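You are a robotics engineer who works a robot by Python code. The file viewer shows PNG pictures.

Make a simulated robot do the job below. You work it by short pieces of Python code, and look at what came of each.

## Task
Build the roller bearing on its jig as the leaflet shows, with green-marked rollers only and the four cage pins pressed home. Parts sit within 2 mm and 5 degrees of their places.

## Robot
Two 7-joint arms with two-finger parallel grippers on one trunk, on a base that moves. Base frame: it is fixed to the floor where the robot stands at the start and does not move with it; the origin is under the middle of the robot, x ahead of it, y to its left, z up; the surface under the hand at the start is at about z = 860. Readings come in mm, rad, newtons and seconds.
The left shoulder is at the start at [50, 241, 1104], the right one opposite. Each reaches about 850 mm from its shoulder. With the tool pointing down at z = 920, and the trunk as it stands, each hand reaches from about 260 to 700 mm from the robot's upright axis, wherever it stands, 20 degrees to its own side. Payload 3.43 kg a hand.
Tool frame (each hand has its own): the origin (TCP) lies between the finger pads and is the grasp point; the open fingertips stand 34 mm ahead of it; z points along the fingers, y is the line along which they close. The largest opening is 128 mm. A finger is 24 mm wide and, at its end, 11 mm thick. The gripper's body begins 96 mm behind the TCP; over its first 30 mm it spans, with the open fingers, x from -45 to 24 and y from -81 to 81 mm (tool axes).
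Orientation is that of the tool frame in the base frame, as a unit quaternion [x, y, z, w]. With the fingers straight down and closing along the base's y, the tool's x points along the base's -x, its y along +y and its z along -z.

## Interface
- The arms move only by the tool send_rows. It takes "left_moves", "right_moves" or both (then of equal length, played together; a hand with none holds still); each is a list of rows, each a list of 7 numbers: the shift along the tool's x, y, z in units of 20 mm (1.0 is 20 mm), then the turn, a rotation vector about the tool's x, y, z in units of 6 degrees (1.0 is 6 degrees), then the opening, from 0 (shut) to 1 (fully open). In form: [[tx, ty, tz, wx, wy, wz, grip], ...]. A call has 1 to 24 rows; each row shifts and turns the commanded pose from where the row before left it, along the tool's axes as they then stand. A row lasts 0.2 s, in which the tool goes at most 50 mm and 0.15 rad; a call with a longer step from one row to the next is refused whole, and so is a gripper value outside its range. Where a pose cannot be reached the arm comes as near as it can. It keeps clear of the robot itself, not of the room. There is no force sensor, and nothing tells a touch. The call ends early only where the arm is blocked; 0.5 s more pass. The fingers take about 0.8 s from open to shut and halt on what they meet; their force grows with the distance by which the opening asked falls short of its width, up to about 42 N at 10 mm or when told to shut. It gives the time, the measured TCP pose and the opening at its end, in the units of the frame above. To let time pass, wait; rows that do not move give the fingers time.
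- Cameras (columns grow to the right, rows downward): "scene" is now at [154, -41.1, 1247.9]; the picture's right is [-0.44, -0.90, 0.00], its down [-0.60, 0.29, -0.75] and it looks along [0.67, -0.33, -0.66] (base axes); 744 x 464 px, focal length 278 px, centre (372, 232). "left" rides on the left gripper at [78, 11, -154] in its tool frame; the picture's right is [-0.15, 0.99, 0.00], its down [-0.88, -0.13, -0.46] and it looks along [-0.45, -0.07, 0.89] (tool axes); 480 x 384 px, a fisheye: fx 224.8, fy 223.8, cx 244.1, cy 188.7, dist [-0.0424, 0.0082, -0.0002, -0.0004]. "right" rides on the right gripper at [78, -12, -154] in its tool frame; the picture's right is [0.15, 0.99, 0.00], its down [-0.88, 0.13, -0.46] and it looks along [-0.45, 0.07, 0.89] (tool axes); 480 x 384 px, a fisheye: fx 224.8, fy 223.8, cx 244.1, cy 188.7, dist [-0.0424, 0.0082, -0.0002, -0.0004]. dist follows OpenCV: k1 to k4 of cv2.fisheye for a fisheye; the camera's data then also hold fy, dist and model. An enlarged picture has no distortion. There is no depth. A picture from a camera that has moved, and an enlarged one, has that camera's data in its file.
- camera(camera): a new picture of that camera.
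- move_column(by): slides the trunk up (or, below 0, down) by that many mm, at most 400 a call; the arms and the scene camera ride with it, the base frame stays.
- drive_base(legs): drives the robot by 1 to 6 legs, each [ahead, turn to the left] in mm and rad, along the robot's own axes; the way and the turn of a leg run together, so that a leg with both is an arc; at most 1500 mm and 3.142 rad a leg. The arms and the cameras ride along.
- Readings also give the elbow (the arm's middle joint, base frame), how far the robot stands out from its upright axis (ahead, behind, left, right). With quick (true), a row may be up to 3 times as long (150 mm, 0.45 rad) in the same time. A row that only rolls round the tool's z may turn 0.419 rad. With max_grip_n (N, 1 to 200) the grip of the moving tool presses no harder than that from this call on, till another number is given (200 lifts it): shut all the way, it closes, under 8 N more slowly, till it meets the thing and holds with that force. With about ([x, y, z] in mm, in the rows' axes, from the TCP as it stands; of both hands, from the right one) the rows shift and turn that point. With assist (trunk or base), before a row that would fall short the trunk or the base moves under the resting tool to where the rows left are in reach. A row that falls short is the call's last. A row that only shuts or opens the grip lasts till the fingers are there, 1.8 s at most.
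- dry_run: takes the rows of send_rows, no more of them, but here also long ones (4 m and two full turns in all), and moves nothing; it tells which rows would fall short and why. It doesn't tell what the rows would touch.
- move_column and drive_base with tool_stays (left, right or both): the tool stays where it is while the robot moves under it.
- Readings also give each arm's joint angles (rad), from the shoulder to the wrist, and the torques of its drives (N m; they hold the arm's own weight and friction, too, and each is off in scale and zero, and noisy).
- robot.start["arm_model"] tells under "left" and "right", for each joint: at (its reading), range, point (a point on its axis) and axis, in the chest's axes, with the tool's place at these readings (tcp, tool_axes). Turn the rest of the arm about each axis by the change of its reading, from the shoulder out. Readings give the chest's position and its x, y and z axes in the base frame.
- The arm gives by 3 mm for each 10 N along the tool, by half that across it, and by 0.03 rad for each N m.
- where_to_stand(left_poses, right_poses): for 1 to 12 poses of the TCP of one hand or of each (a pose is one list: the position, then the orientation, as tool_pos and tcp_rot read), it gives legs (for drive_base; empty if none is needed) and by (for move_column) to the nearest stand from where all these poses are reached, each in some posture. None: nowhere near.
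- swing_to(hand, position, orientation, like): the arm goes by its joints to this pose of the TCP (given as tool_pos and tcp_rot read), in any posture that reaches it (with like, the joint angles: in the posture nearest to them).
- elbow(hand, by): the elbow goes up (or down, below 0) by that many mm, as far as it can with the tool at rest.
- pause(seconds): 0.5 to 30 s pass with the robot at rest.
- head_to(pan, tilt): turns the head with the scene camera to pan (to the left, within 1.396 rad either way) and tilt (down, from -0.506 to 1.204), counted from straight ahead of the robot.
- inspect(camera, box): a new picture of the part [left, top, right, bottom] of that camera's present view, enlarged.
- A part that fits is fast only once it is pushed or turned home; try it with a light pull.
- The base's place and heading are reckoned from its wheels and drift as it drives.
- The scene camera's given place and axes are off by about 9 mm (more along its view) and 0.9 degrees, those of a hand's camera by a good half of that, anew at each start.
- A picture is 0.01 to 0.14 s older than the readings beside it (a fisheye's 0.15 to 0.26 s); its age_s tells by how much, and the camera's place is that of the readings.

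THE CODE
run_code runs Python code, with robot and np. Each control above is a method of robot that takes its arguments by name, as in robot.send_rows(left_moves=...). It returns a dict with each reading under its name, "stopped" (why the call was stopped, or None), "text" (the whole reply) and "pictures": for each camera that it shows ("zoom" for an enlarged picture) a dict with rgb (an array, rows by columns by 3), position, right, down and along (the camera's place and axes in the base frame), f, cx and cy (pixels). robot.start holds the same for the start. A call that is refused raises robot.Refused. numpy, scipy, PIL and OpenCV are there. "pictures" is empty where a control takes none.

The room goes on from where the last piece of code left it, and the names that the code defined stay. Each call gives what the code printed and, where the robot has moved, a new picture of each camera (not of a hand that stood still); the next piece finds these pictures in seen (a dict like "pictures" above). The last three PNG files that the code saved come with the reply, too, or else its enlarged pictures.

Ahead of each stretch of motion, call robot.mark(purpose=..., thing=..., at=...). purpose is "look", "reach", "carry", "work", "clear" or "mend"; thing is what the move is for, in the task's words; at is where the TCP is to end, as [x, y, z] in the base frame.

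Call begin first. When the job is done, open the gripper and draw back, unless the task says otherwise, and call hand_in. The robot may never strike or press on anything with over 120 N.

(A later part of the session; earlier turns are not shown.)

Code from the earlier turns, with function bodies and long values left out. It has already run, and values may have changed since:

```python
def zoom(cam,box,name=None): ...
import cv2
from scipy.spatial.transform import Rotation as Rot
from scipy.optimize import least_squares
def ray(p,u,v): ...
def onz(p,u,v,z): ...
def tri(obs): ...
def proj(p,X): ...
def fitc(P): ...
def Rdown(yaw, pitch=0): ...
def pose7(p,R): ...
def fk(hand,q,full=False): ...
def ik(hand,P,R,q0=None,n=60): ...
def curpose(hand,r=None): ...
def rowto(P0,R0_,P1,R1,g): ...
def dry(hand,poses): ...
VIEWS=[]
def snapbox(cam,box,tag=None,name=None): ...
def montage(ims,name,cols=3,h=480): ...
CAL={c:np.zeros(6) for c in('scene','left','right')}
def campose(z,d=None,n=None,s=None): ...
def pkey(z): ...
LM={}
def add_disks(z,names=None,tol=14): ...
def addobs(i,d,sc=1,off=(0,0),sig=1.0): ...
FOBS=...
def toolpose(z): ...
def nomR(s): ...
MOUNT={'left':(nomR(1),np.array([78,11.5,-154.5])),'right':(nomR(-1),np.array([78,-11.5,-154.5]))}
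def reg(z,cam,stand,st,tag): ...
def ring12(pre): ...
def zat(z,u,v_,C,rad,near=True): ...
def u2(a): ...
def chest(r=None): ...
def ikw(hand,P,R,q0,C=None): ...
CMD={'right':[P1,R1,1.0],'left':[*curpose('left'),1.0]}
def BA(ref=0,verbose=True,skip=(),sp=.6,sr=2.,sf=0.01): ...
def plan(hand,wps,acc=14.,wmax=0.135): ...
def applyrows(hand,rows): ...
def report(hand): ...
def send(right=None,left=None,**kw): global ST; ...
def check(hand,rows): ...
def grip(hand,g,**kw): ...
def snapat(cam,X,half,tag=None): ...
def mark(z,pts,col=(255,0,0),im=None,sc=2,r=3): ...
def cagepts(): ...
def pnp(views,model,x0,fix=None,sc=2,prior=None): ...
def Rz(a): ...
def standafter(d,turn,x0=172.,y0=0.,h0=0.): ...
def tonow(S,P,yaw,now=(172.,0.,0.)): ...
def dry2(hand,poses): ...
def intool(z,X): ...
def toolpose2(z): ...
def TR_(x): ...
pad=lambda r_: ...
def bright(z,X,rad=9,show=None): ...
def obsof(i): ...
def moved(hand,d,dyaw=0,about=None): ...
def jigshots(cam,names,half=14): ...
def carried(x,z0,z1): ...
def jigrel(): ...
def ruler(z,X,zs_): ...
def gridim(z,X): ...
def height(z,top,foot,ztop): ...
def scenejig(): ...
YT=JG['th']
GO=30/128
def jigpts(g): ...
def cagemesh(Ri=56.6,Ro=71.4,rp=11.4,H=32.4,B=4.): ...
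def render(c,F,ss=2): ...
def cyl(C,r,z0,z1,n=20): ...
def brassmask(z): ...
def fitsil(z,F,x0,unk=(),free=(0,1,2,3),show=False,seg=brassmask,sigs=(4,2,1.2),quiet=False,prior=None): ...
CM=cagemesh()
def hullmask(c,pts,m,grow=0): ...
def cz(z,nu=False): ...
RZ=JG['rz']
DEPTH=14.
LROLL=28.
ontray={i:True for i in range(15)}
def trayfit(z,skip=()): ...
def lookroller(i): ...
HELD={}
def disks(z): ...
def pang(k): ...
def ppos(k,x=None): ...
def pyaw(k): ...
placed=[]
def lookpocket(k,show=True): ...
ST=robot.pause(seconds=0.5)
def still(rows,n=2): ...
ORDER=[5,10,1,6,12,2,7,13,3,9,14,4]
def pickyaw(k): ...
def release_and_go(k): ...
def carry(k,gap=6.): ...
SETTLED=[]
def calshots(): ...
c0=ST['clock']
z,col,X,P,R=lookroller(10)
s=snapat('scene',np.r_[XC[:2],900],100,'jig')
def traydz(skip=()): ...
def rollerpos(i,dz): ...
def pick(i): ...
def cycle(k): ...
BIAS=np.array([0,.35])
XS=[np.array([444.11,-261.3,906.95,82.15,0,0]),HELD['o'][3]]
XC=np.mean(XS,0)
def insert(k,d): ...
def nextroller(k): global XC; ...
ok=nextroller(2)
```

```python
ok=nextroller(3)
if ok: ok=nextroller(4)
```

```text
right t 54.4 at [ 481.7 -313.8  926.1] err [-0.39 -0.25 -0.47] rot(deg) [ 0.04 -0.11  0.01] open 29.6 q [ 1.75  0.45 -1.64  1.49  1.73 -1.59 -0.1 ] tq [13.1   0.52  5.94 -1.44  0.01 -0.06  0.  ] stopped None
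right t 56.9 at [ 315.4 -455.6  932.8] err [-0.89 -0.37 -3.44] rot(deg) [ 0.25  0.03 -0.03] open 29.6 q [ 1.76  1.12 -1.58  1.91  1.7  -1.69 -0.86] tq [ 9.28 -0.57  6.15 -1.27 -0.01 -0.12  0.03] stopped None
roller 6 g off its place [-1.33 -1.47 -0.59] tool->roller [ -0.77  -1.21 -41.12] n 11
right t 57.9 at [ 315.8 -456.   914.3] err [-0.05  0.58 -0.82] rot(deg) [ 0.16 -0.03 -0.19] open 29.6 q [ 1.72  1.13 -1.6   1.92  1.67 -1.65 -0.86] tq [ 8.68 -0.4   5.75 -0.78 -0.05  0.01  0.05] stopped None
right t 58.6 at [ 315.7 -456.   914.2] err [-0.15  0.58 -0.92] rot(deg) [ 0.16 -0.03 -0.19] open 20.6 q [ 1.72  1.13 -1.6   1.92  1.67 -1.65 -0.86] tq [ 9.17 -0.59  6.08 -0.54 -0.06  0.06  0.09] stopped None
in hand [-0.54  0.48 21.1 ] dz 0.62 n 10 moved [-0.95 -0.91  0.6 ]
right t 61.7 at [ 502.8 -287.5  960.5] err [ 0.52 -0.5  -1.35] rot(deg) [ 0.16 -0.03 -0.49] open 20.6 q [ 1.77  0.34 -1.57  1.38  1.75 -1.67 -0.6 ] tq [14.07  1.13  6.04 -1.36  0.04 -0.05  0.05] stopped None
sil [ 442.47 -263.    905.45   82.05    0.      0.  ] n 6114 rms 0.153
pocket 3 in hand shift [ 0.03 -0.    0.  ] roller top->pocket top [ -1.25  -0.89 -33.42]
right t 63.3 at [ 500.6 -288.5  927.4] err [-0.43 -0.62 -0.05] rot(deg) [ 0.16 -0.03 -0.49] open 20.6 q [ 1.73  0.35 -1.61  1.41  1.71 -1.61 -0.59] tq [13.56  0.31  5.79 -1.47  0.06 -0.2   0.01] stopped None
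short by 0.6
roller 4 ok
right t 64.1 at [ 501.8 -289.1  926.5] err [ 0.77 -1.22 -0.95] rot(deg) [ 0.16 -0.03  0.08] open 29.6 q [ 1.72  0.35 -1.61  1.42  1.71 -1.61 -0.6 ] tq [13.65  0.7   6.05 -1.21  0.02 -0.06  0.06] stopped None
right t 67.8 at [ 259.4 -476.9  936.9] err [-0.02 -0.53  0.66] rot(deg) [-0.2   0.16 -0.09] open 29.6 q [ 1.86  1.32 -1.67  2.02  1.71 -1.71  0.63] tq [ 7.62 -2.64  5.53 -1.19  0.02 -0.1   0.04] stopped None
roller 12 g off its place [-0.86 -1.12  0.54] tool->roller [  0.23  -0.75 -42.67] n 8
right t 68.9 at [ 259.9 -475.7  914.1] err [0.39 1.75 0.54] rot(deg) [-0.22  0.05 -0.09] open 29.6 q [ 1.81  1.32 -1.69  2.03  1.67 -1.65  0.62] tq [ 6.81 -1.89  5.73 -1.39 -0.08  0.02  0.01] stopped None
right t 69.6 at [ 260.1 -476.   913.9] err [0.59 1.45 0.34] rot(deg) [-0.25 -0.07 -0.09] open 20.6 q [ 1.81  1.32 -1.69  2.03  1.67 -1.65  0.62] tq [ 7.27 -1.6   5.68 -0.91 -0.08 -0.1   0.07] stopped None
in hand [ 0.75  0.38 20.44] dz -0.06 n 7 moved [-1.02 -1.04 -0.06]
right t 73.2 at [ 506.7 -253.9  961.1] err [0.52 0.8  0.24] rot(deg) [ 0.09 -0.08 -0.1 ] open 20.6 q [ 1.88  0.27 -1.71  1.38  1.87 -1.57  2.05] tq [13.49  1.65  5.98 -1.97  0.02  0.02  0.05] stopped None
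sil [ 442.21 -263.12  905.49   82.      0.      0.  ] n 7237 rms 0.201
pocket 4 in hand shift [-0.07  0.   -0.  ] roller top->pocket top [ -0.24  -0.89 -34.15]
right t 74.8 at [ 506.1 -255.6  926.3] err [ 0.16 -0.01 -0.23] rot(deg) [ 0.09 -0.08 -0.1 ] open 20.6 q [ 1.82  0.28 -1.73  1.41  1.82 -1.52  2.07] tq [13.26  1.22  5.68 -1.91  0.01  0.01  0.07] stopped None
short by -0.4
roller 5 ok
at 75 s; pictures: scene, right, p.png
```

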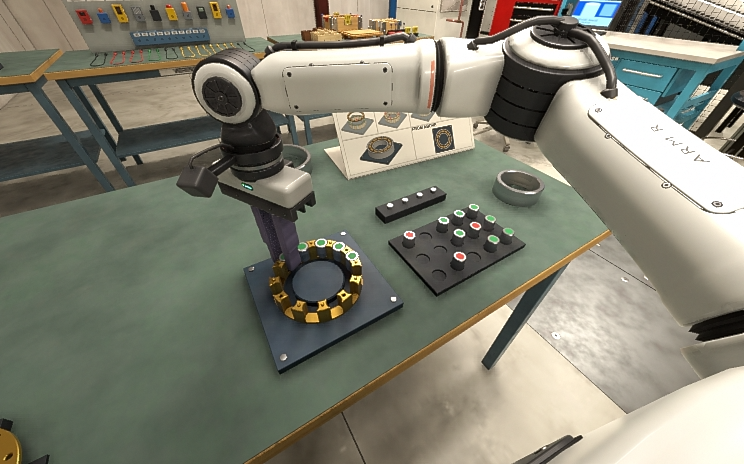

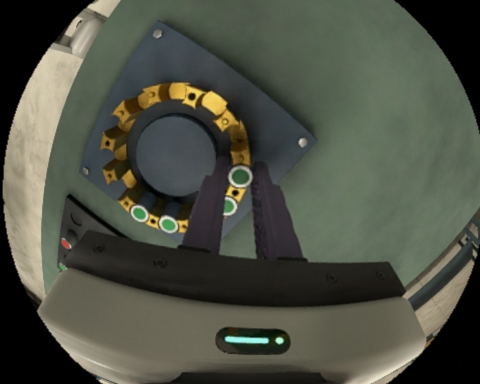

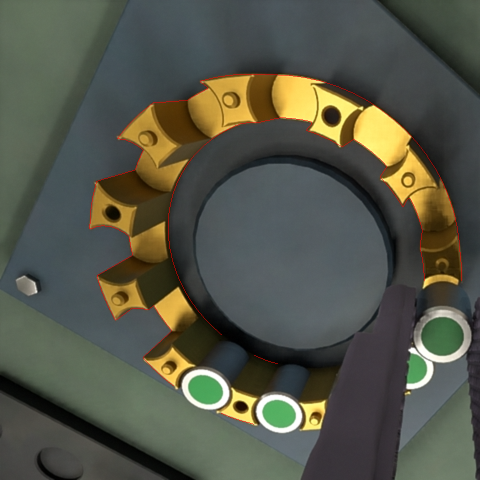

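```python
def report(hand):
    P,R=curpose(hand);Pc,Rc,g=CMD[hand]
    print(' ',hand,'t',ST['clock'],'at',P,'err',P-Pc,'rot',np.degrees(Rot.from_matrix(R@Rc.T).as_rotvec()),'open',ST[hand+'_opening'],*(['tq',np.array(ST[hand+'_joint torques'])] if VERB else []),ST['stopped'] or '')
VERB=False
ok=nextroller(5)
if ok: ok=nextroller(6)
```

```text
right t 75.5 at [ 506.1 -255.6  926.3] err [ 0.16 -0.01 -0.23] rot [ 0.09 -0.08 -0.1 ] open 29.8 
  right t 78.6 at [ 339.2 -510.4  936.2] err [-0.87  0.65 -0.04] rot [ 0.11 -0.02 -0.43] open 29.8 
roller 2 g off its place [-0.31 -1.28 -0.13] tool->roller [  0.14  -1.49 -42.55] n 10
  right t 79.7 at [ 339.5 -513.3  912. ] err [-0.57 -0.44 -1.68] rot [-0.   -0.   -0.43] open 29.8 
  right t 80.4 at [ 339.5 -513.2  914.2] err [-0.57 -0.34  0.52] rot [-0.   -0.   -0.43] open 20.6 
in hand [ 0.31  0.35 20.09] dz -0.25 n 9 moved [-0.83 -2.2  -0.25]
  right t 84.1 at [ 494.8 -224.2  960. ] err [ 1.02 -0.25 -0.32] rot [ 0.05  0.1  -0.03] open 20.6 
sil [ 443.48 -262.59  905.9    82.02    0.      0.  ] n 6510 rms 0.193
pocket 5 in hand shift [-0.07  0.04 -0.  ] roller top->pocket top [  0.29   0.41 -33.16]
  right t 85.8 at [ 496.1 -223.2  926.4] err [ 2.03  0.34 -0.3 ] rot [-0.05  0.15 -0.03] open 20.6 
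short by -0.1
roller 6 ok
  right t 86.5 at [ 496.1 -223.3  926.3] err [ 2.03  0.24 -0.4 ] rot [ 0.05  0.1  -0.03] open 29.9 
  right t 89.6 at [ 299.2 -493.8  936.3] err [-0.55 -0.06  0.06] rot [-0.   -0.   -0.09] open 29.9 
roller 7 g off its place [-0.08 -0.24 -0.62] tool->roller [ -0.03   0.45 -42.74] n 8
  right t 90.6 at [ 300.4 -493.7  915. ] err [ 0.82 -0.09  1.5 ] rot [-0.11  0.02 -0.09] open 29.9 
  right t 91.3 at [ 300.4 -493.8  915. ] err [ 0.82 -0.19  1.5 ] rot [-0.11  0.02 -0.09] open 20.5 
in hand [-0.06  0.37 21.36] dz -1.43 n 7 moved [-0.69 -0.81 -1.41]
  right t 94.8 at [ 469.5 -205.1  961.8] err [ 2.05 -1.39  0.42] rot [-0.11  0.02 -0.35] open 20.5 
sil [ 443.29 -263.    906.29   81.9     0.      0.  ] n 5846 rms 0.250
pocket 6 in hand shift [-0.04  0.19 -0.  ] roller top->pocket top [ -0.68   0.76 -33.86]
  right t 96.4 at [ 467.3 -204.6  927.7] err [ 0.53 -1.65  0.27] rot [-0.   -0.   -0.35] open 20.5 
short by 0.1
roller 7 ok
at 96 s; pictures: scene, right, p.png
```

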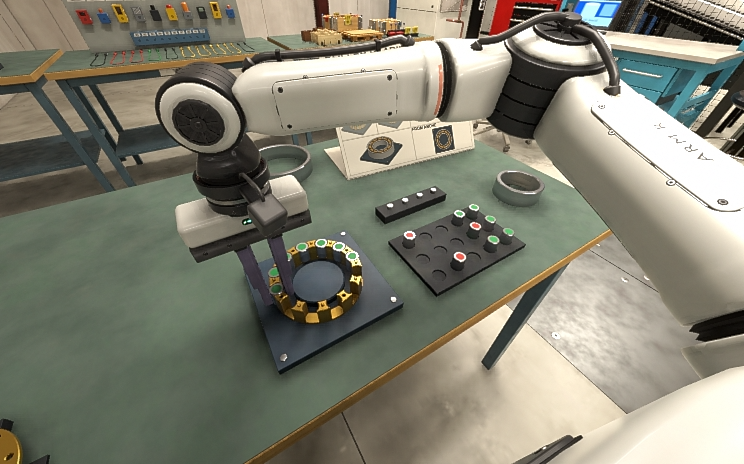

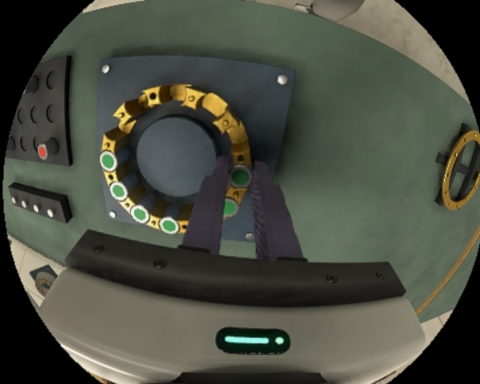

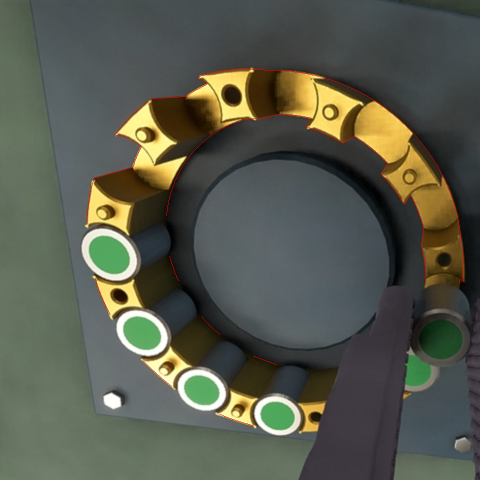

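```python
def diskfit(z,x0,idx,excl=None,tol=4):
    c=cz(z);o=[]
    for col,u,v_,A,ax in disks(z):
        X=onz(c,u,v_,x0[2]-.5);d=[np.linalg.norm(ppos(j,x0)-X[:2]) for j in idx]
        if min(d)<tol and (excl is None or np.linalg.norm(proj(c,excl)[0]-[u,v_])>10):o.append((idx[int(np.argmin(d))],u,v_))
    if len(o)<4:return None,o
    s=least_squares(lambda x:np.r_[((proj(c,np.array([np.r_[ppos(j,x),x[2]-.5] for j,_,_ in o]))-np.array([t[1:] for t in o]))/.6).ravel(),(x[2]-x0[2])/1.5,(x[3]-x0[3])/.5],x0[:4],loss='soft_l1')
    return np.r_[s.x,0,0],o
def lookpocket(k,show=True):
    h=HELD['h'];Pc,Rc,_=CMD['right'];z1=snapat('right',Pc+Rc@h,22,'held');P,R=toolpose2(z1);Xh=P+R@h;c=cz(z1)
    ds=[(np.linalg.norm((onz(c,u,v_,Xh[2])-Xh)),u,v_) for col,u,v_,A,ax in disks(z1) if col=='g'];e,u,v_=min(ds) if ds else (99,0,0)
    if e>2.5:print('ROLLER NOT WHERE EXPECTED',e);montage([z1],'p',1,600);return None
    X=onz(c,u,v_,Xh[2]);z=snapat('right',np.r_[XC[:2],XC[2]-8],82,'place')
    unk=[cyl(X,12.3,X[2]+1,X[2]-LROLL-1)]+[cyl(ppos(j),12.5,XC[2]+1,XC[2]-29) for j in placed]
    x=fitsil(z,CM,XC,unk,show=show,prior=[5,5,1.5,.5,1,1]);xd,o=diskfit(z,XC,list(placed),X)
    if xd is not None:
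        dif=np.linalg.norm(ppos(k,x)-ppos(k,xd));print('marks',len(o),xd[:4],'differ by %.2f'%dif)
        if dif<1.2:z['silrms']=0;x=(x+xd)/2
        else:z['silrms']=9
    d=np.r_[ppos(k,x),x[2]]-X
    print('pocket',k,'in hand shift',R.T@(X-Xh),'roller top->pocket top',d)
    return z,d,X,x
ok=nextroller(7)
if ok: ok=nextroller(8)
```

```text
right t 97.1 at [ 466.7 -202.3  926.5] err [-0.07  0.65 -0.93] rot [-0.11  0.02 -0.35] open 29.5 
  right t 100.6 at [ 242.4 -516.6  935. ] err [-0.44 -1.72 -1.24] rot [ 0.    0.   -0.09] open 29.5 
roller 13 g off its place [-0.74 -1.47 -0.22] tool->roller [ -0.01   1.16 -41.4 ] n 6
  right t 101.6 at [ 242.9 -515.8  915. ] err [ 0.21 -1.76  0.17] rot [-0.09  0.14 -0.2 ] open 29.5 
  right t 102.4 at [ 242.8 -515.6  915.2] err [ 0.11 -1.56  0.37] rot [ 0.02  0.11 -0.2 ] open 20.5 
in hand [-0.17  0.54 21.92] dz 0.15 n 5 moved [0.76 0.38 0.18]
  right t 106.1 at [ 434.7 -199.3  960. ] err [ 0.04  0.42 -1.76] rot [-0.11 -0.12 -0.24] open 20.5 
sil [ 443.21 -262.22  905.89   81.96    0.      0.  ] n 5051 rms 0.208
marks 5 [ 443.61 -262.61  904.97   81.97] differ by 0.55
pocket 7 in hand shift [ 0.05 -0.05  0.  ] roller top->pocket top [  1.15   1.28 -31.84]
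  right t 107.6 at [ 435.6 -198.5  927.5] err [-0.21 -0.07 -1.24] rot [-0.11 -0.12 -0.24] open 20.5 
short by -0.4
roller 8 ok
  right t 108.3 at [ 437.8 -199.4  928.1] err [ 1.99 -0.97 -0.64] rot [ 0.01 -0.11 -0.24] open 29.5 
  right t 111.7 at [ 323.  -548.9  935.6] err [-0.54  0.65 -0.64] rot [-0.13 -0.22 -0.03] open 29.5 
roller 3 g off its place [-1.55 -0.91 -0.03] tool->roller [ -0.97  -0.83 -43.49] n 5
  right t 112.7 at [ 322.8 -549.6  913.2] err [-0.09  0.92  0.45] rot [-0.13 -0.22 -0.03] open 29.5 
  right t 113.5 at [ 322.7 -549.6  913.2] err [-0.19  0.92  0.45] rot [-0.13 -0.22 -0.03] open 20.6 
in hand [ 0.2   0.5  19.66] dz -0.4 n 4 moved [-2.62 -0.81 -0.38]
  right t 117.0 at [ 404.2 -212.8  959.2] err [-0.74 -0.82 -0.18] rot [-0.04  0.11  0.21] open 20.6 
sil [ 442.9  -263.79  906.25   81.95    0.      0.  ] n 4331 rms 0.232
marks 6 [ 443.1  -264.01  905.73   81.9 ] differ by 0.31
pocket 8 in hand shift [-0.03 -0.07  0.  ] roller top->pocket top [  0.47   0.9  -32.99]
  right t 118.5 at [ 405.4 -212.2  925.3] err [-0.   -1.12 -0.7 ] rot [-0.07 -0.14  0.21] open 20.6 
short by -0.6
roller 9 ok
at 119 s; pictures: scene, right, p.png
```

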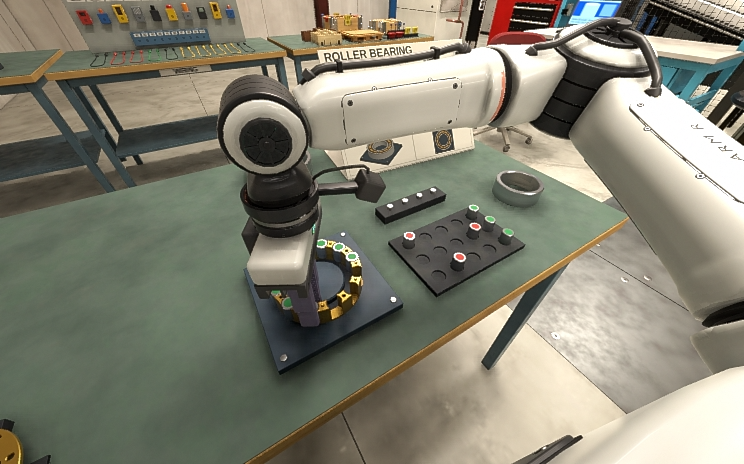

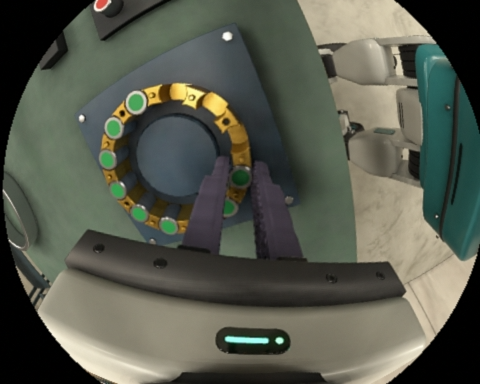

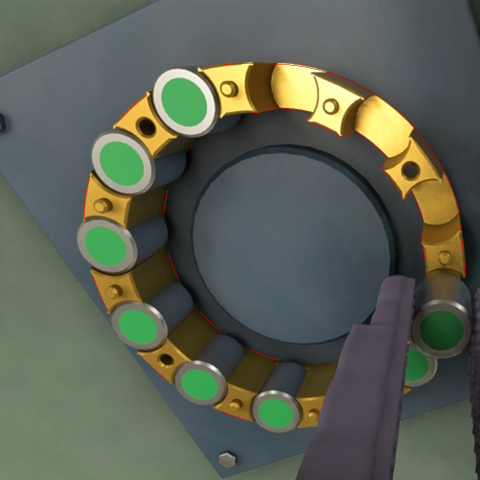

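```python
ok=nextroller(9)
if ok: ok=nextroller(10)
```

```text
right t 119.3 at [ 406.2 -211.   925.6] err [ 0.8   0.08 -0.4 ] rot [-0.11 -0.04  0.1 ] open 29.9 
  right t 122.8 at [ 265.7 -568.7  934.6] err [-0.92  2.01 -1.64] rot [-0.03 -0.16 -0.19] open 29.9 
roller 9 g off its place [-2.53 -0.32 -0.29] tool->roller [ -0.38  -2.04 -42.33] n 4
  right t 123.8 at [ 266.3 -573.   913.6] err [-0.26 -0.11 -0.31] rot [-0.19 -0.13 -0.19] open 29.9 
  right t 124.6 at [ 266.3 -572.8  913.5] err [-0.26  0.09 -0.41] rot [-0.1  -0.06 -0.19] open 20.4 
in hand [-0.52  0.34 20.17] dz 0.02 n 3 moved [-1.67 -1.11  0.03]
  right t 128.1 at [ 384.4 -238.4  959.9] err [ 0.1   0.17 -0.1 ] rot [-0.22  0.13  0.19] open 20.4 
sil [ 441.04 -262.52  905.17   81.96    0.      0.  ] n 3538 rms 0.226
marks 7 [ 440.97 -262.86  905.05   81.96] differ by 0.35
pocket 9 in hand shift [-0.03  0.08 -0.  ] roller top->pocket top [  0.41   0.38 -32.91]
  right t 129.6 at [ 384.3 -238.7  926.5] err [-0.41 -0.51 -0.24] rot [-0.29  0.22  0.19] open 20.4 
short by -0.2
roller 10 ok
  right t 130.5 at [ 386.4 -239.   926.2] err [ 1.69 -0.81 -0.54] rot [-0.29  0.22  0.19] open 29.6 
  right t 134.3 at [ 224.5 -552.3  935.3] err [-1.78  1.08 -0.94] rot [ 0.09 -0.14 -0.2 ] open 29.6 
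roller 14 g off its place [-1.22 -1.52 -0.1 ] tool->roller [  0.91  -1.39 -41.65] n 4
  right t 135.2 at [ 226.5 -555.6  914.3] err [-0.54 -0.51 -0.28] rot [ 0.09 -0.14 -0.2 ] open 29.6 
  right t 136.0 at [ 226.4 -555.6  914.2] err [-0.64 -0.51 -0.38] rot [ 0.09 -0.14 -0.2 ] open 20.7 
in hand [ 1.4   0.54 21.42] dz 1.5 n 3 moved [-1.27 -0.87  1.48]
  right t 139.5 at [ 378.9 -272.4  959.7] err [-0.05 -0.28 -1.47] rot [-0.17  0.15  0.02] open 20.7 
sil [ 442.42 -263.84  906.59   82.23    0.      0.  ] n 2268 rms 0.158
marks 8 [ 442.54 -263.82  906.2    82.05] differ by 0.24
pocket 10 in hand shift [-0.04 -0.15  0.  ] roller top->pocket top [  1.06   0.75 -31.08]
  right t 141.1 at [ 381.4 -270.9  928.6] err [ 1.39  0.47 -0.46] rot [-0.16 -0.01  0.26] open 20.7 
short by 0.3
roller 11 ok
at 141 s; pictures: scene, right, p.png
```

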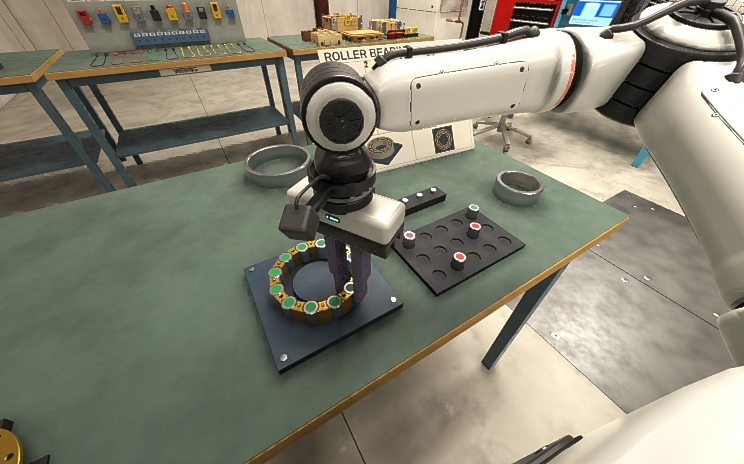

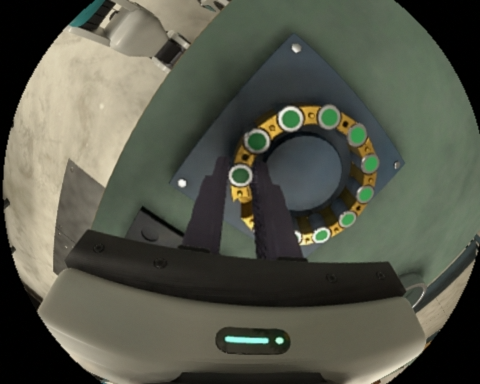

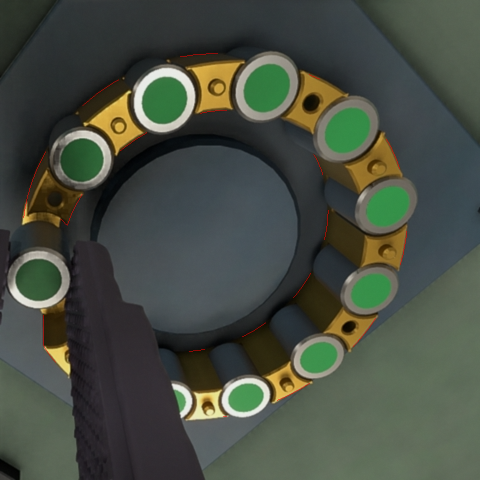

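```python
ok=nextroller(11)
```

```text
right t 141.9 at [ 381.3 -270.9  928.5] err [ 1.29  0.47 -0.56] rot [-0.17  0.15 -0.06] open 29.8 
  right t 145.1 at [ 306.9 -588.6  935.4] err [-0.1  -0.48 -0.84] rot [-0.14 -0.09  0.04] open 29.8 
roller 4 g off its place [-1.08 -2.23 -0.78] tool->roller [  0.23  -1.23 -42.51] n 4
  right t 145.9 at [ 307.  -589.2  913.4] err [-0.09  0.48 -0.33] rot [-0.   -0.    0.04] open 29.8 
  right t 146.7 at [ 306.9 -589.4  913.4] err [-0.19  0.28 -0.33] rot [-0.   -0.    0.04] open 20.7 
in hand [ 1.19  0.35 19.66] dz -0.74 n 3 moved [-0.99 -0.45 -0.69]
  right t 150.0 at [ 391.3 -303.   958.1] err [-0.64 -0.18 -1.41] rot [0.15 0.05 0.05] open 20.7 
sil [ 444.47 -264.    904.41   82.      0.      0.  ] n 1941 rms 0.201
marks 9 [ 444.32 -264.17  904.56   81.94] differ by 0.23
pocket 11 in hand shift [-0.07  0.04 -0.  ] roller top->pocket top [  1.24   0.31 -32.55]
  right t 151.6 at [ 392.3 -302.4  925.9] err [-0.89  0.12 -0.05] rot [-0.05  0.15  0.3 ] open 20.7 
short by 0.7
roller 12 ok
at 152 s; pictures: scene, right, p.png
```

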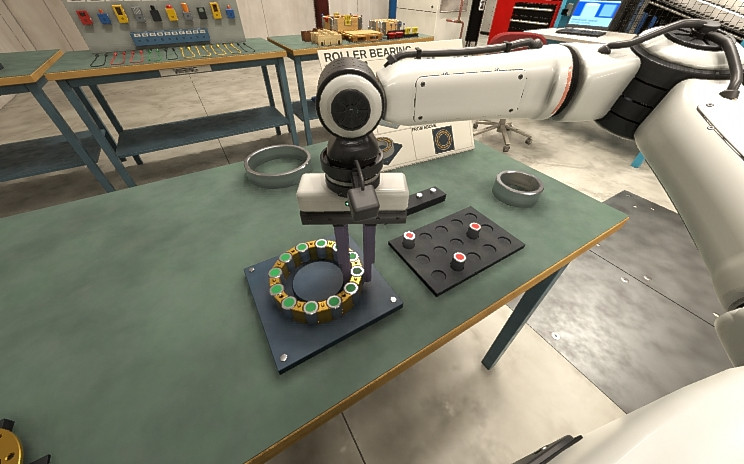

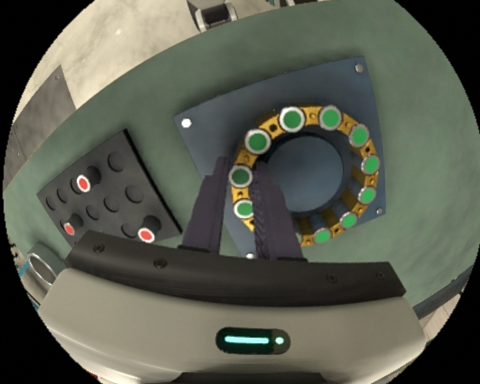

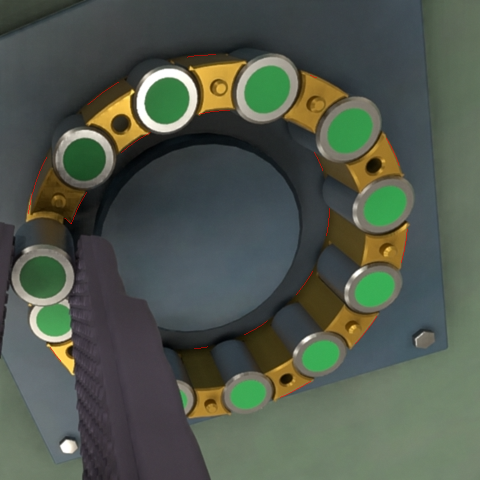

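```python
zl=snapbox('left',[148,88,260,196],'lid');c=cz(zl)
def lidmesh(Ri=56.6,Ro=71.4,T=3.5,rh=3.):
    F=[]
    for a in range(0,360,5):
        i0,i1,o0,o1=Ri*u2(a),Ri*u2(a+5),Ro*u2(a),Ro*u2(a+5)
        F+=[[[*i0,-.4],[*i1,-.4],[*o1,-.4],[*o0,-.4]],[[*i0,-.4],[*i1,-.4],[*i1,-T+.4],[*i0,-T+.4]],[[*o0,-.4],[*o1,-.4],[*o1,-T+.4],[*o0,-T+.4]]]
    return np.array(F,float)
LC,LA=ring12('l');LZ=np.mean([LM['l%d'%k][2] for k in range(12)])
print(np.abs(zl['rgb'].astype(float)-VIEWS[48]['rgb']).mean())
z=cz(VIEWS[25],True);print('lid edge',[round(zat(z,u,v_,LC,71.6)[2]-LZ,1) for u,v_ in[(235,380),(235,387)]])
Pl=np.r_[LC+64*u2(YT+180),LZ+34+10];Rl=Rdown(YT-90)
pin0=tri([(cz(VIEWS[46]),0,0),(cz(VIEWS[44]),0,0)])[0]
s=snapbox('scene',[368,178,452,228],'pins');print(s['id']);zr=snapbox('right',[130,150,230,260],'x')
Pcl=CMD['left'][0]
rl=still(plan('left',[(Pl+[0,0,25],Rl,30/128,22,15),(Pl,Rl,28/128,12)]));print(Pl);check('left',rl)
montage([s,cv2.resize(VIEWS[25]['rgb'][330:410,180:300],None,fx=6,fy=6,interpolation=cv2.INTER_CUBIC)],'q',2,464)
```

```text
l [557.64 152.01] 64.29493418370205 -8.36215676821036 0.10884975433017885 [875.59 875.53 875.48 875.29 875.49 875.53 875.45 875.47 875.88 875.57 875.59 875.61]
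4.8403530092592595
lid edge [np.float64(0.3), np.float64(-4.0)]
201
[498.83 177.24 919.54]
19 rows: every row is in reach
at 152 s; pictures: scene, q.png
```

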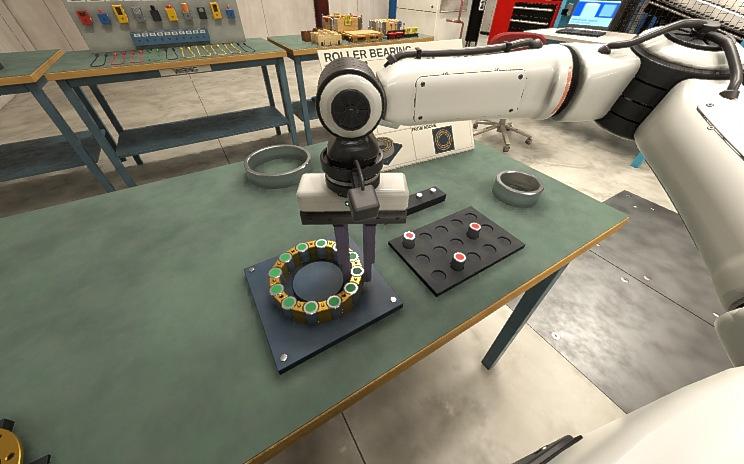

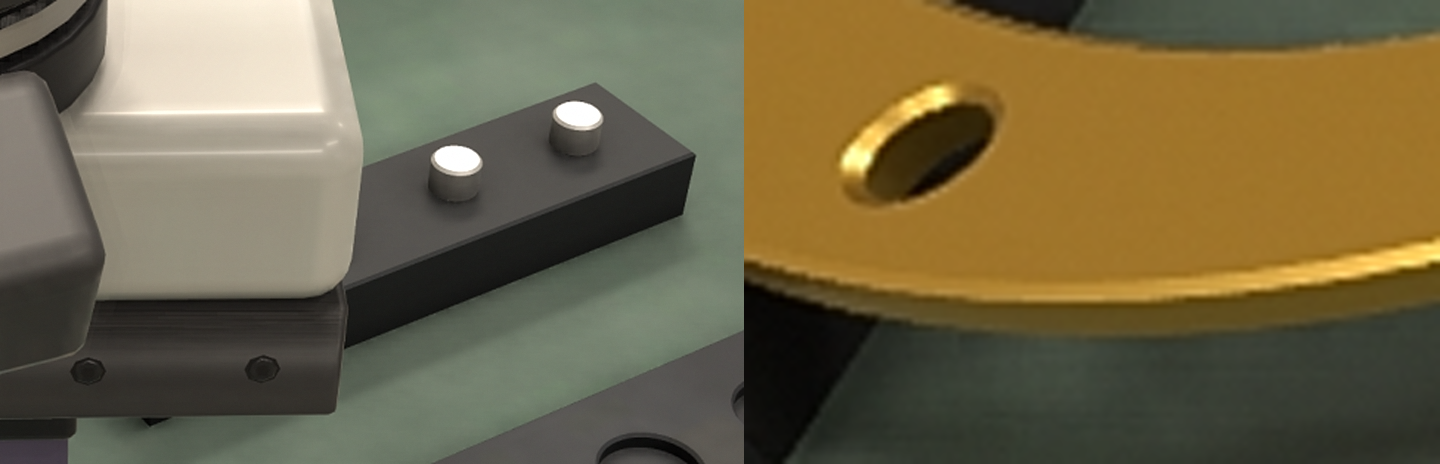

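```python
p3=onz(cz(s),577,114,887);p2=onz(cz(s),457,158,887);print(p2,p3,np.linalg.norm(p2-p3))
PIN=[p2+(p2-p3)*(2-i) for i in range(4)];print(PIN)
Pc,Rc,_=CMD['right'];robot.mark(purpose="clear",thing="green-marked roller",at=list(map(float,Pc+[0,0,40])))
grip('right',GO);placed.append(11)
Ph=np.r_[PIN[0][:2],887+34+14];Rt=Rdown(YT)
rr=plan('right',[(Pc+[0,0,20],Rc,GO,18,.1),(np.r_[Pc[:2],965],Rc,GO,24,15),(np.r_[Ph[:2],960],Rt,22/128,30,20),(Ph,Rt,22/128,14)])
robot.mark(purpose="reach",thing="cage lid",at=list(map(float,Pl)))
send(right=rr,left=rl)
a=snapat('left',np.r_[LC,LZ],80,'lid');print(a['id'])
Lw=[np.r_[LC+64*u2(LA+30*k),LZ] for k in range(12)]
s=snapat('scene',np.r_[XC[:2],900],100,'jig');print(s['id']);xd,o=diskfit(s,XC,list(range(12)));print(xd,len(o))
montage([mark(a,Lw)],'q',1,960);montage([s],'q2',1,700)
```

```text
[ 425.85 -571.07  887.  ] [ 410.17 -607.35  887.  ] 39.51832592344007
[array([ 457.19, -498.51,  887.  ]), array([ 441.52, -534.79,  887.  ]), array([ 425.85, -571.07,  887.  ]), array([ 410.17, -607.35,  887.  ])]
  right t 152.3 at [ 392.7 -303.5  925.2] err [-0.49 -0.98 -0.75] rot [-0.1  -0.21 -0.11] open 29.5 
  right t 156.5 at [ 458.  -501.3  935.4] err [ 0.81 -2.79  0.4 ] rot [-0.02 -0.11 -0.09] open 22.0 
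  left t 156.5 at [496.4 176.1 919.3] err [-2.43 -1.14 -0.24] rot [0.1  0.48 0.13] open 29.0 
203
204
[ 445.14 -263.6   904.47   82.      0.      0.  ] 12
at 157 s; pictures: scene, right, left, q.png, q2.png
```

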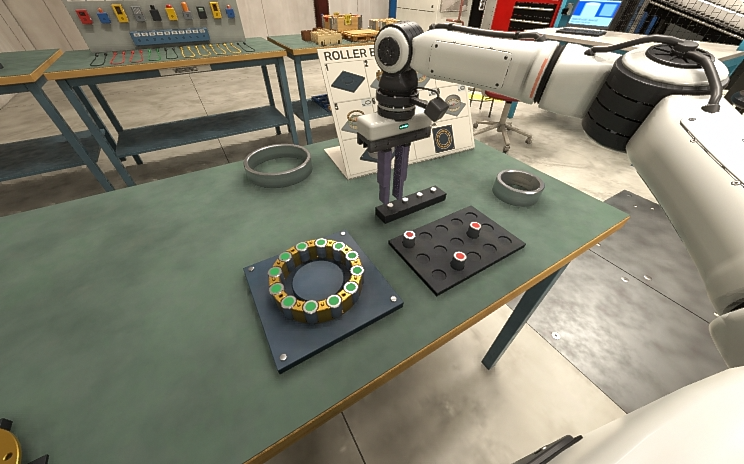

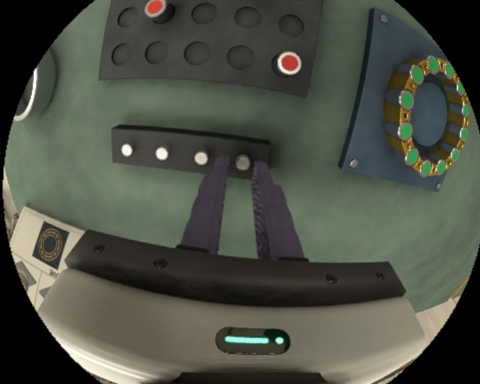

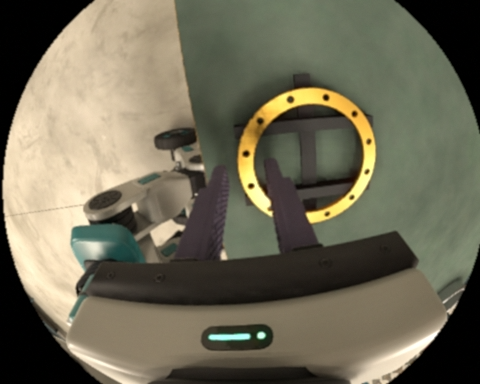

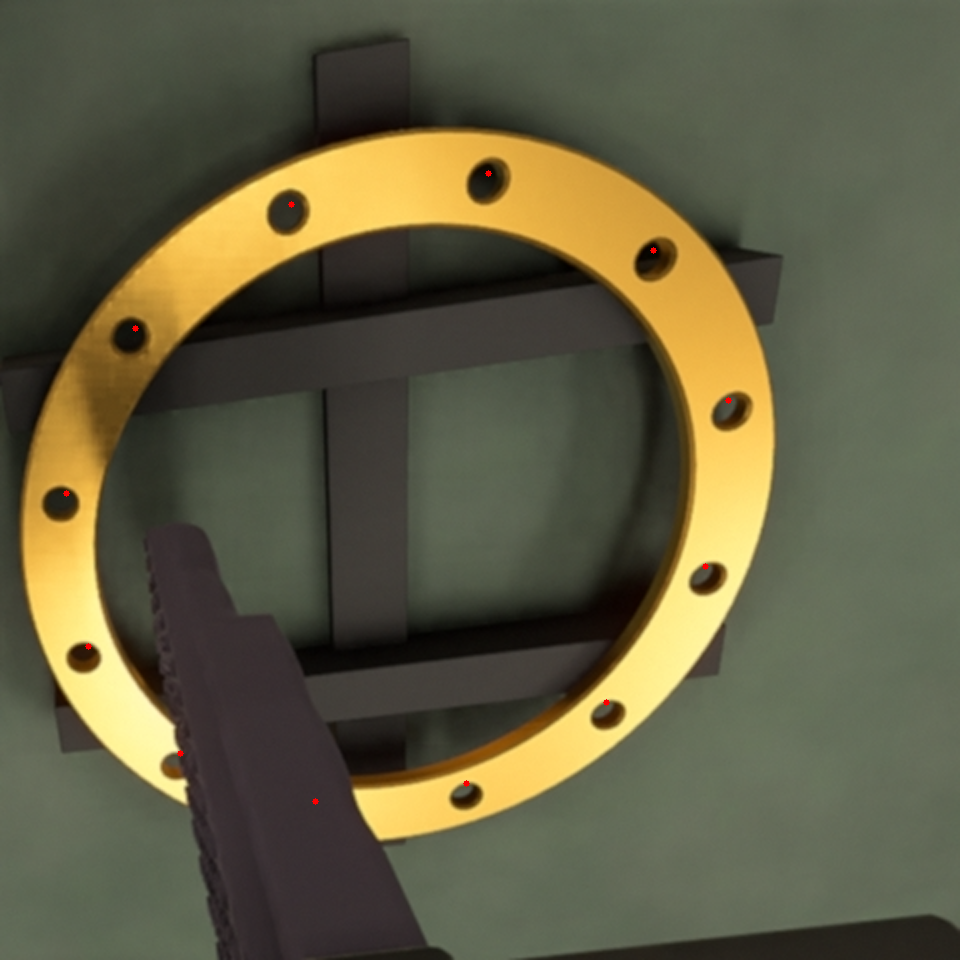

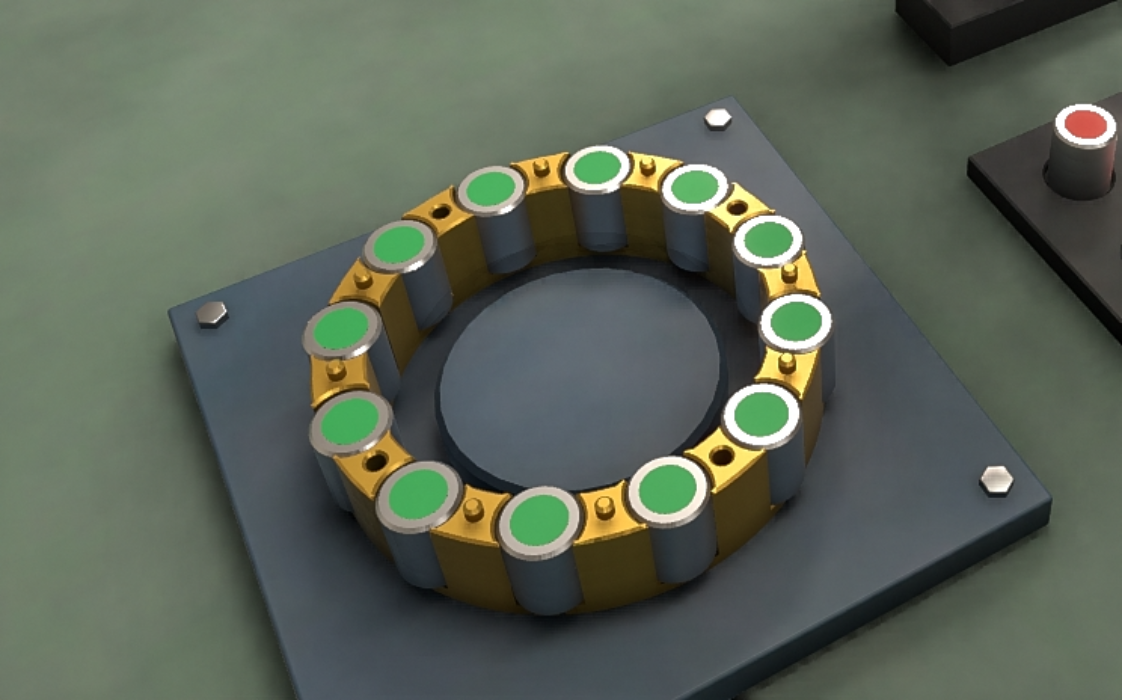

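```python
LIDM={'l%d'%k:np.r_[64*u2(30*k),0] for k in range(12)}
dl=dict(l0=(732,410),l1=(656,258),l2=(488,181),l3=(288,212),l4=(130,335),l5=(61,503),l6=(84,657),l9=(466,796),l10=(608,714),l11=(708,578))
xl=pnp([(a,dl)],LIDM,[*LC,LZ,LA,0,0]);xl=pnp([(a,dl)],LIDM,[*LC,LZ,LA,0,0],prior=[99,99,99,99,.15,.15])
P,R=toolpose2(a);print('tool by picture',P,'lid top below tips',P[2]-34-xl[2],'grip point in tool',R.T@(np.r_[xl[:2]+64*u2(YT+180),xl[2]]-P))
ft=snapat('left',P+R@[0,0,34],26,'finger');o=ST['left_opening']/2+.5
montage([mark(ft,[P+R@[x_,y_,33.85] for x_ in(-11.3,11.3) for y_ in(-o,o)],r=2)],'q',1,800)
```

```text
pnp [556.24 151.81 878.77  -8.4   -0.24  -0.19] rms 0.28 sd [0.09 0.13 0.3  0.08 0.24 0.29]
pnp [556.23 151.86 878.97  -8.42  -0.03  -0.02] rms 0.29 sd [0.08 0.13 0.25 0.07 0.09 0.09]
tool by picture [497.63 176.37 919.15] lid top below tips 6.177352774380324 grip point in tool [ 0.62 -0.17 40.18]
at 157 s; pictures: q.png
```

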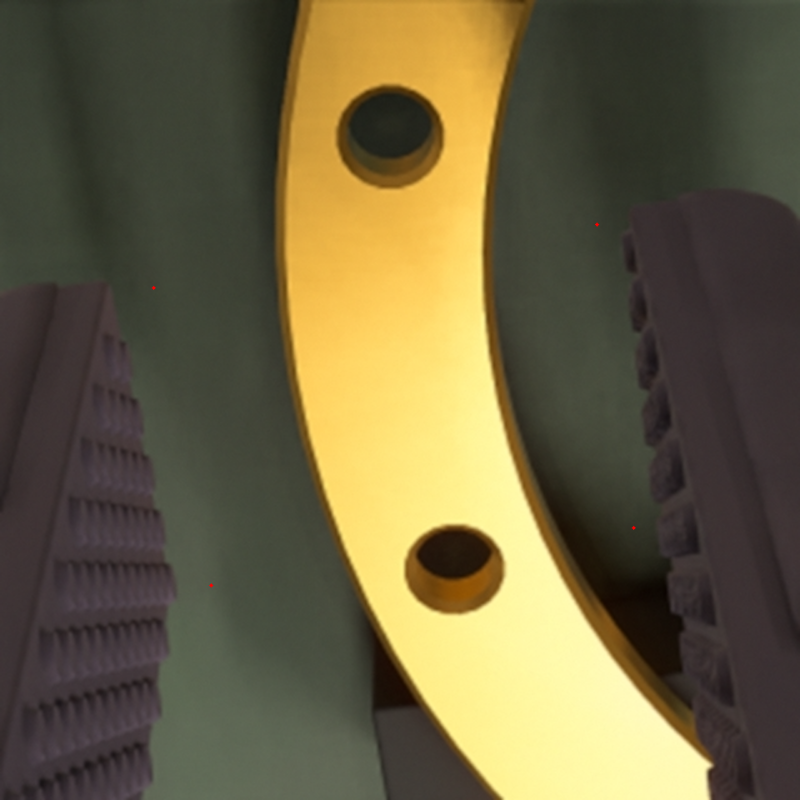

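```python
ST=robot.pause(seconds=0.5);report('left')
a2=snapat('left',np.r_[LC,LZ],80,'lid');P,R=toolpose2(a2)
ft=snapat('left',P+R@[0,0,34],26,'finger');o=ST['left_opening']/2+.5;print(a2['id'],ft['id'],P)
fr=snapat('right',toolpose2(snapat('right',PIN[0],20))[0]+[0,0,-34],26,'finger');Pr,Rr=toolpose2(fr);o2=ST['right_opening']/2+.5;print(fr['id'])
montage([mark(ft,[P+R@[x_,y_,33.85] for x_ in(-11.3,11.3) for y_ in(-o,o)],r=2),mark(fr,[Pr+Rr@[x_,y_,33.85] for x_ in(-11.3,11.3) for y_ in(-o2,o2)],r=2)],'q',2,960)
montage([mark(a2,[xl[:3]+TR_(xl)@p for p in LIDM.values()],r=2)],'q2',1,960)
```

```text
left t 157.0 at [496.4 176.2 919.3] err [-2.43 -1.04 -0.24] rot [0.1  0.48 0.13] open 29.0 
206 207 [497.63 176.47 919.25]
209
at 157 s; pictures: scene, q.png, q2.png
```

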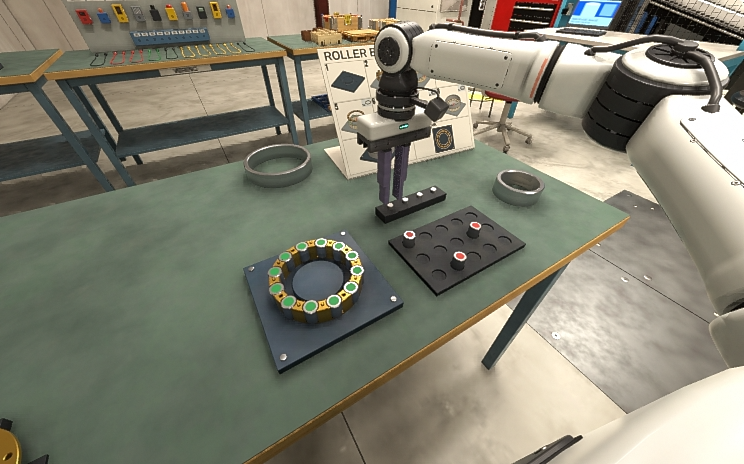

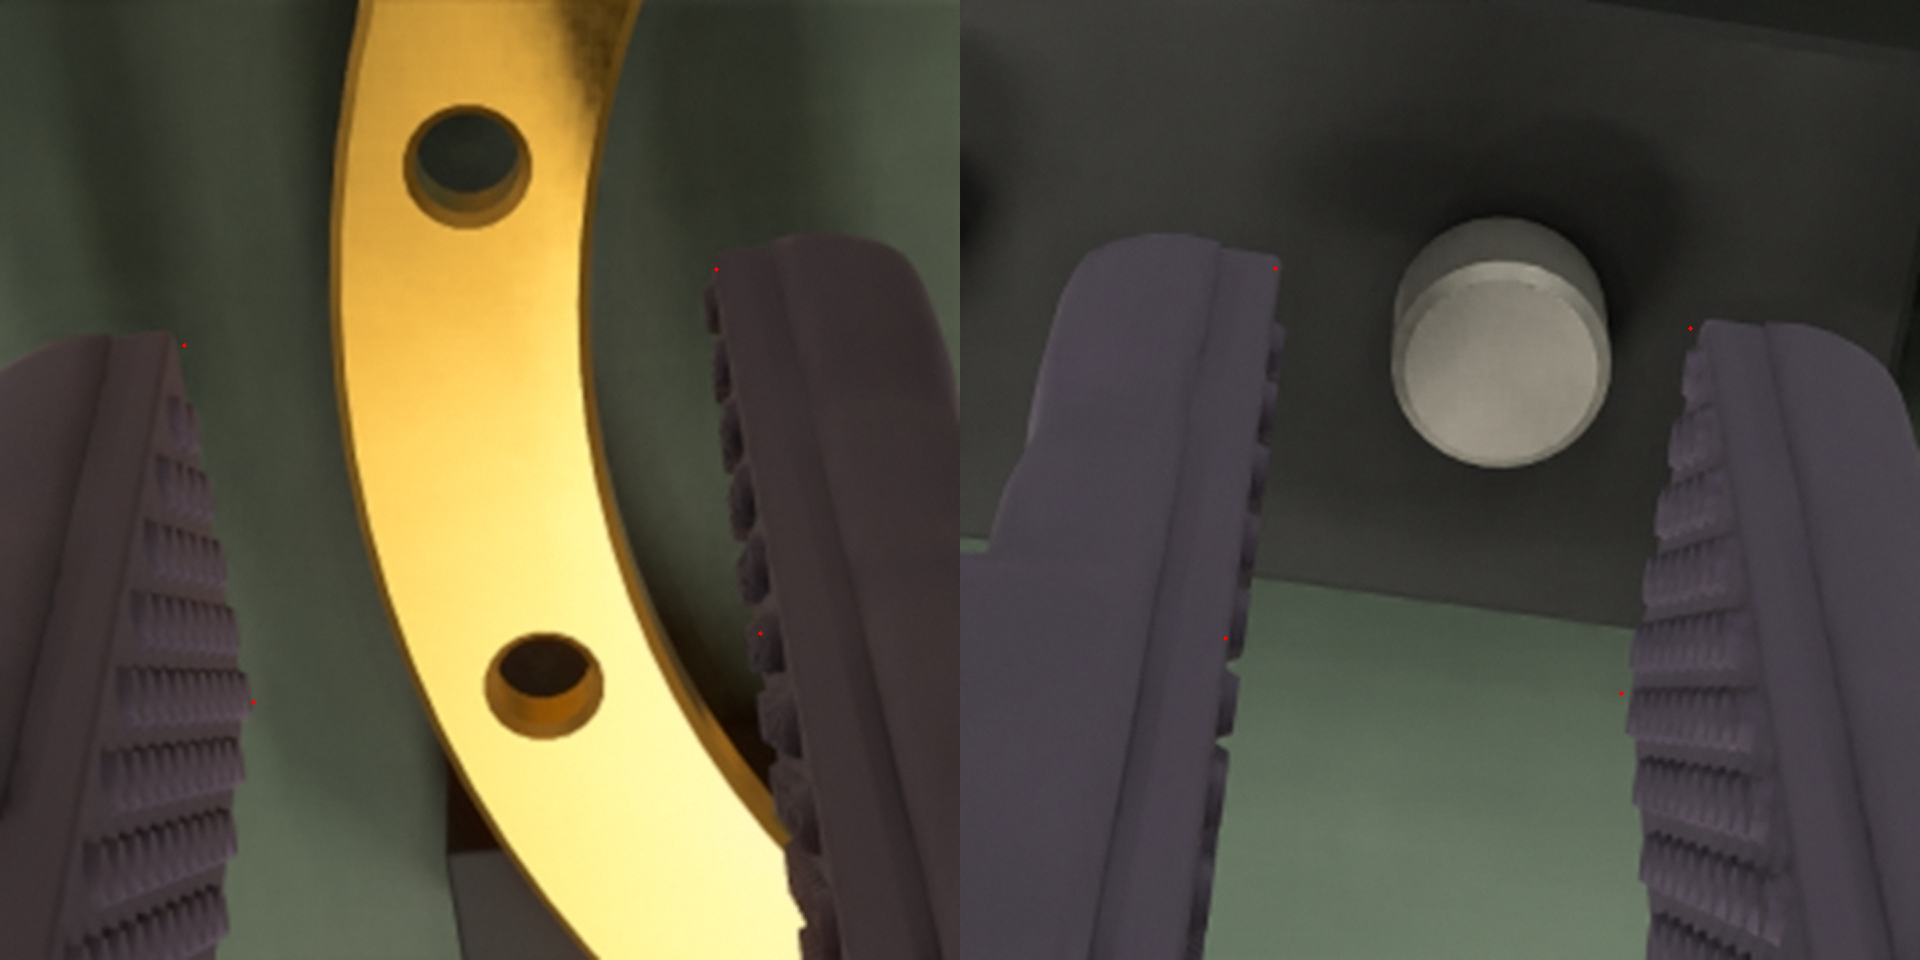

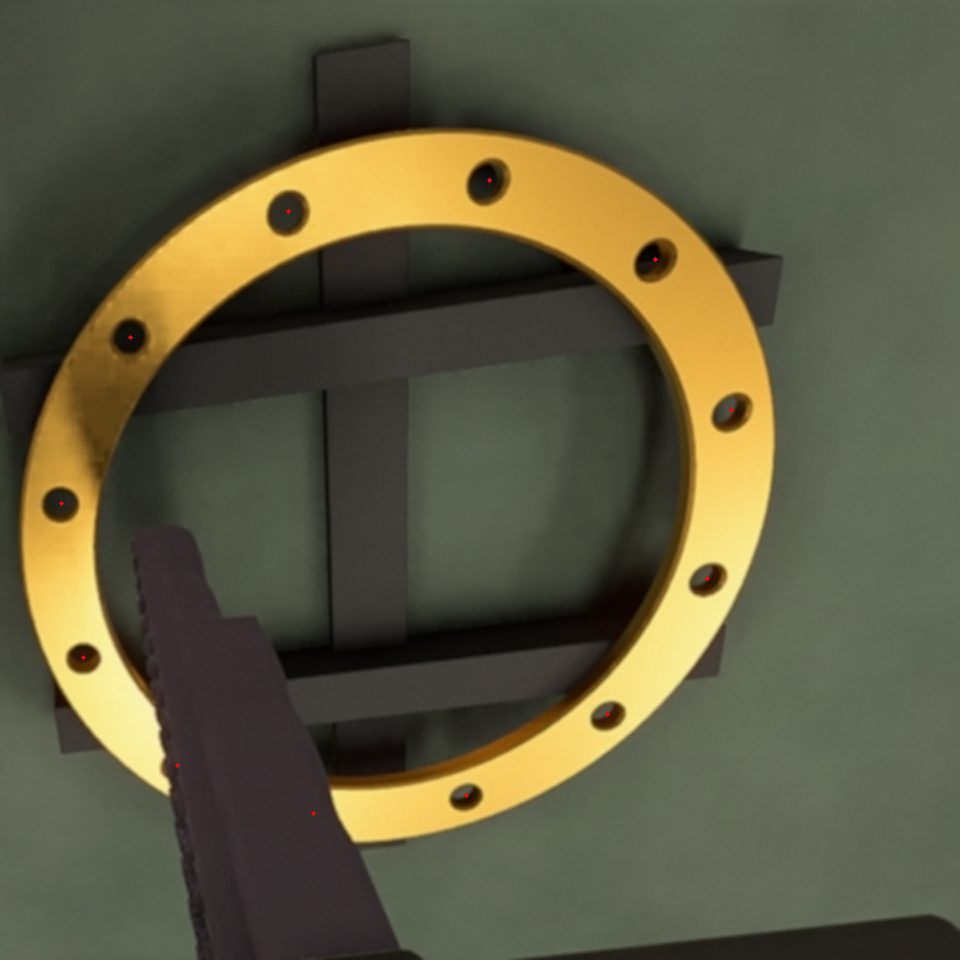

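```python
FOBS+=[(207,1,-1,173/2,333/2),(207,1,1,716/2,255/2),(209,1,-1,319/2,258/2),(209,1,1,744/2,321/2)]
TIP={}
for hand in('left','right'):
    ob=[o for o in FOBS if VIEWS[o[0]]['cam']==hand and o[1]==1]
    def res(x):
        r=[]
        for i,sx,sy,u,v_ in ob:
            z=VIEWS[i];P,R=toolpose2(z);r.append(proj(cz(z),P+R@(np.array([11.5,sy*(z['st'][hand+'_opening']/2+x[3]),34])+x[:3]))[0]-[u,v_])
        return np.concatenate(r)
    s_=least_squares(res,np.zeros(4));print(hand,s_.x,s_.fun);TIP[hand]=s_.x[:3]
```

```text
left [ 0.44 -0.98  0.68  0.9 ] [12.1   3.47  9.78 -4.1  -7.04  0.18 -6.38  0.04]
right [ 1.87 -0.14 -1.05  0.75] [  5.01  21.22   4.    13.33  -3.5  -10.51  -1.79 -10.66]
at 157 s; pictures: none, as the robot has not moved
```

```python
def projtool(z,p):
    Rc,pc=MOUNT[z['cam']];d=CAL[z['cam']];P=pc+Rc@d[:3];R=Rc@Rot.from_rotvec(d[3:]/1000).as_matrix();c=(np.array(p)-P)@R
    return np.array([z['cx']+z['f']*c[0]/c[2],z['cy']+z['f']*c[1]/c[2]])
for hand in('left','right'):
    ob=[o for o in FOBS if VIEWS[o[0]]['cam']==hand and o[1]==1]
    res=lambda x:np.concatenate([projtool(VIEWS[i],np.array([11.5,sy*(VIEWS[i]['st'][hand+'_opening']/2+x[3]),34])+x[:3])-[u,v_] for i,sx,sy,u,v_ in ob])
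    s_=least_squares(res,np.zeros(4));print(hand,s_.x,s_.fun);TIP[hand]=s_.x[:3]
```

```text
left [ 0.6  -0.21 -0.04  0.8 ] [ 0.23  0.71  0.01 -0.84 -0.07  0.05 -0.08  0.02]
right [ 0.42  0.42 -0.21  0.75] [-0.6   0.03 -0.66 -0.14  0.34  0.28  0.42 -0.21]
at 157 s; pictures: none, as the robot has not moved
```

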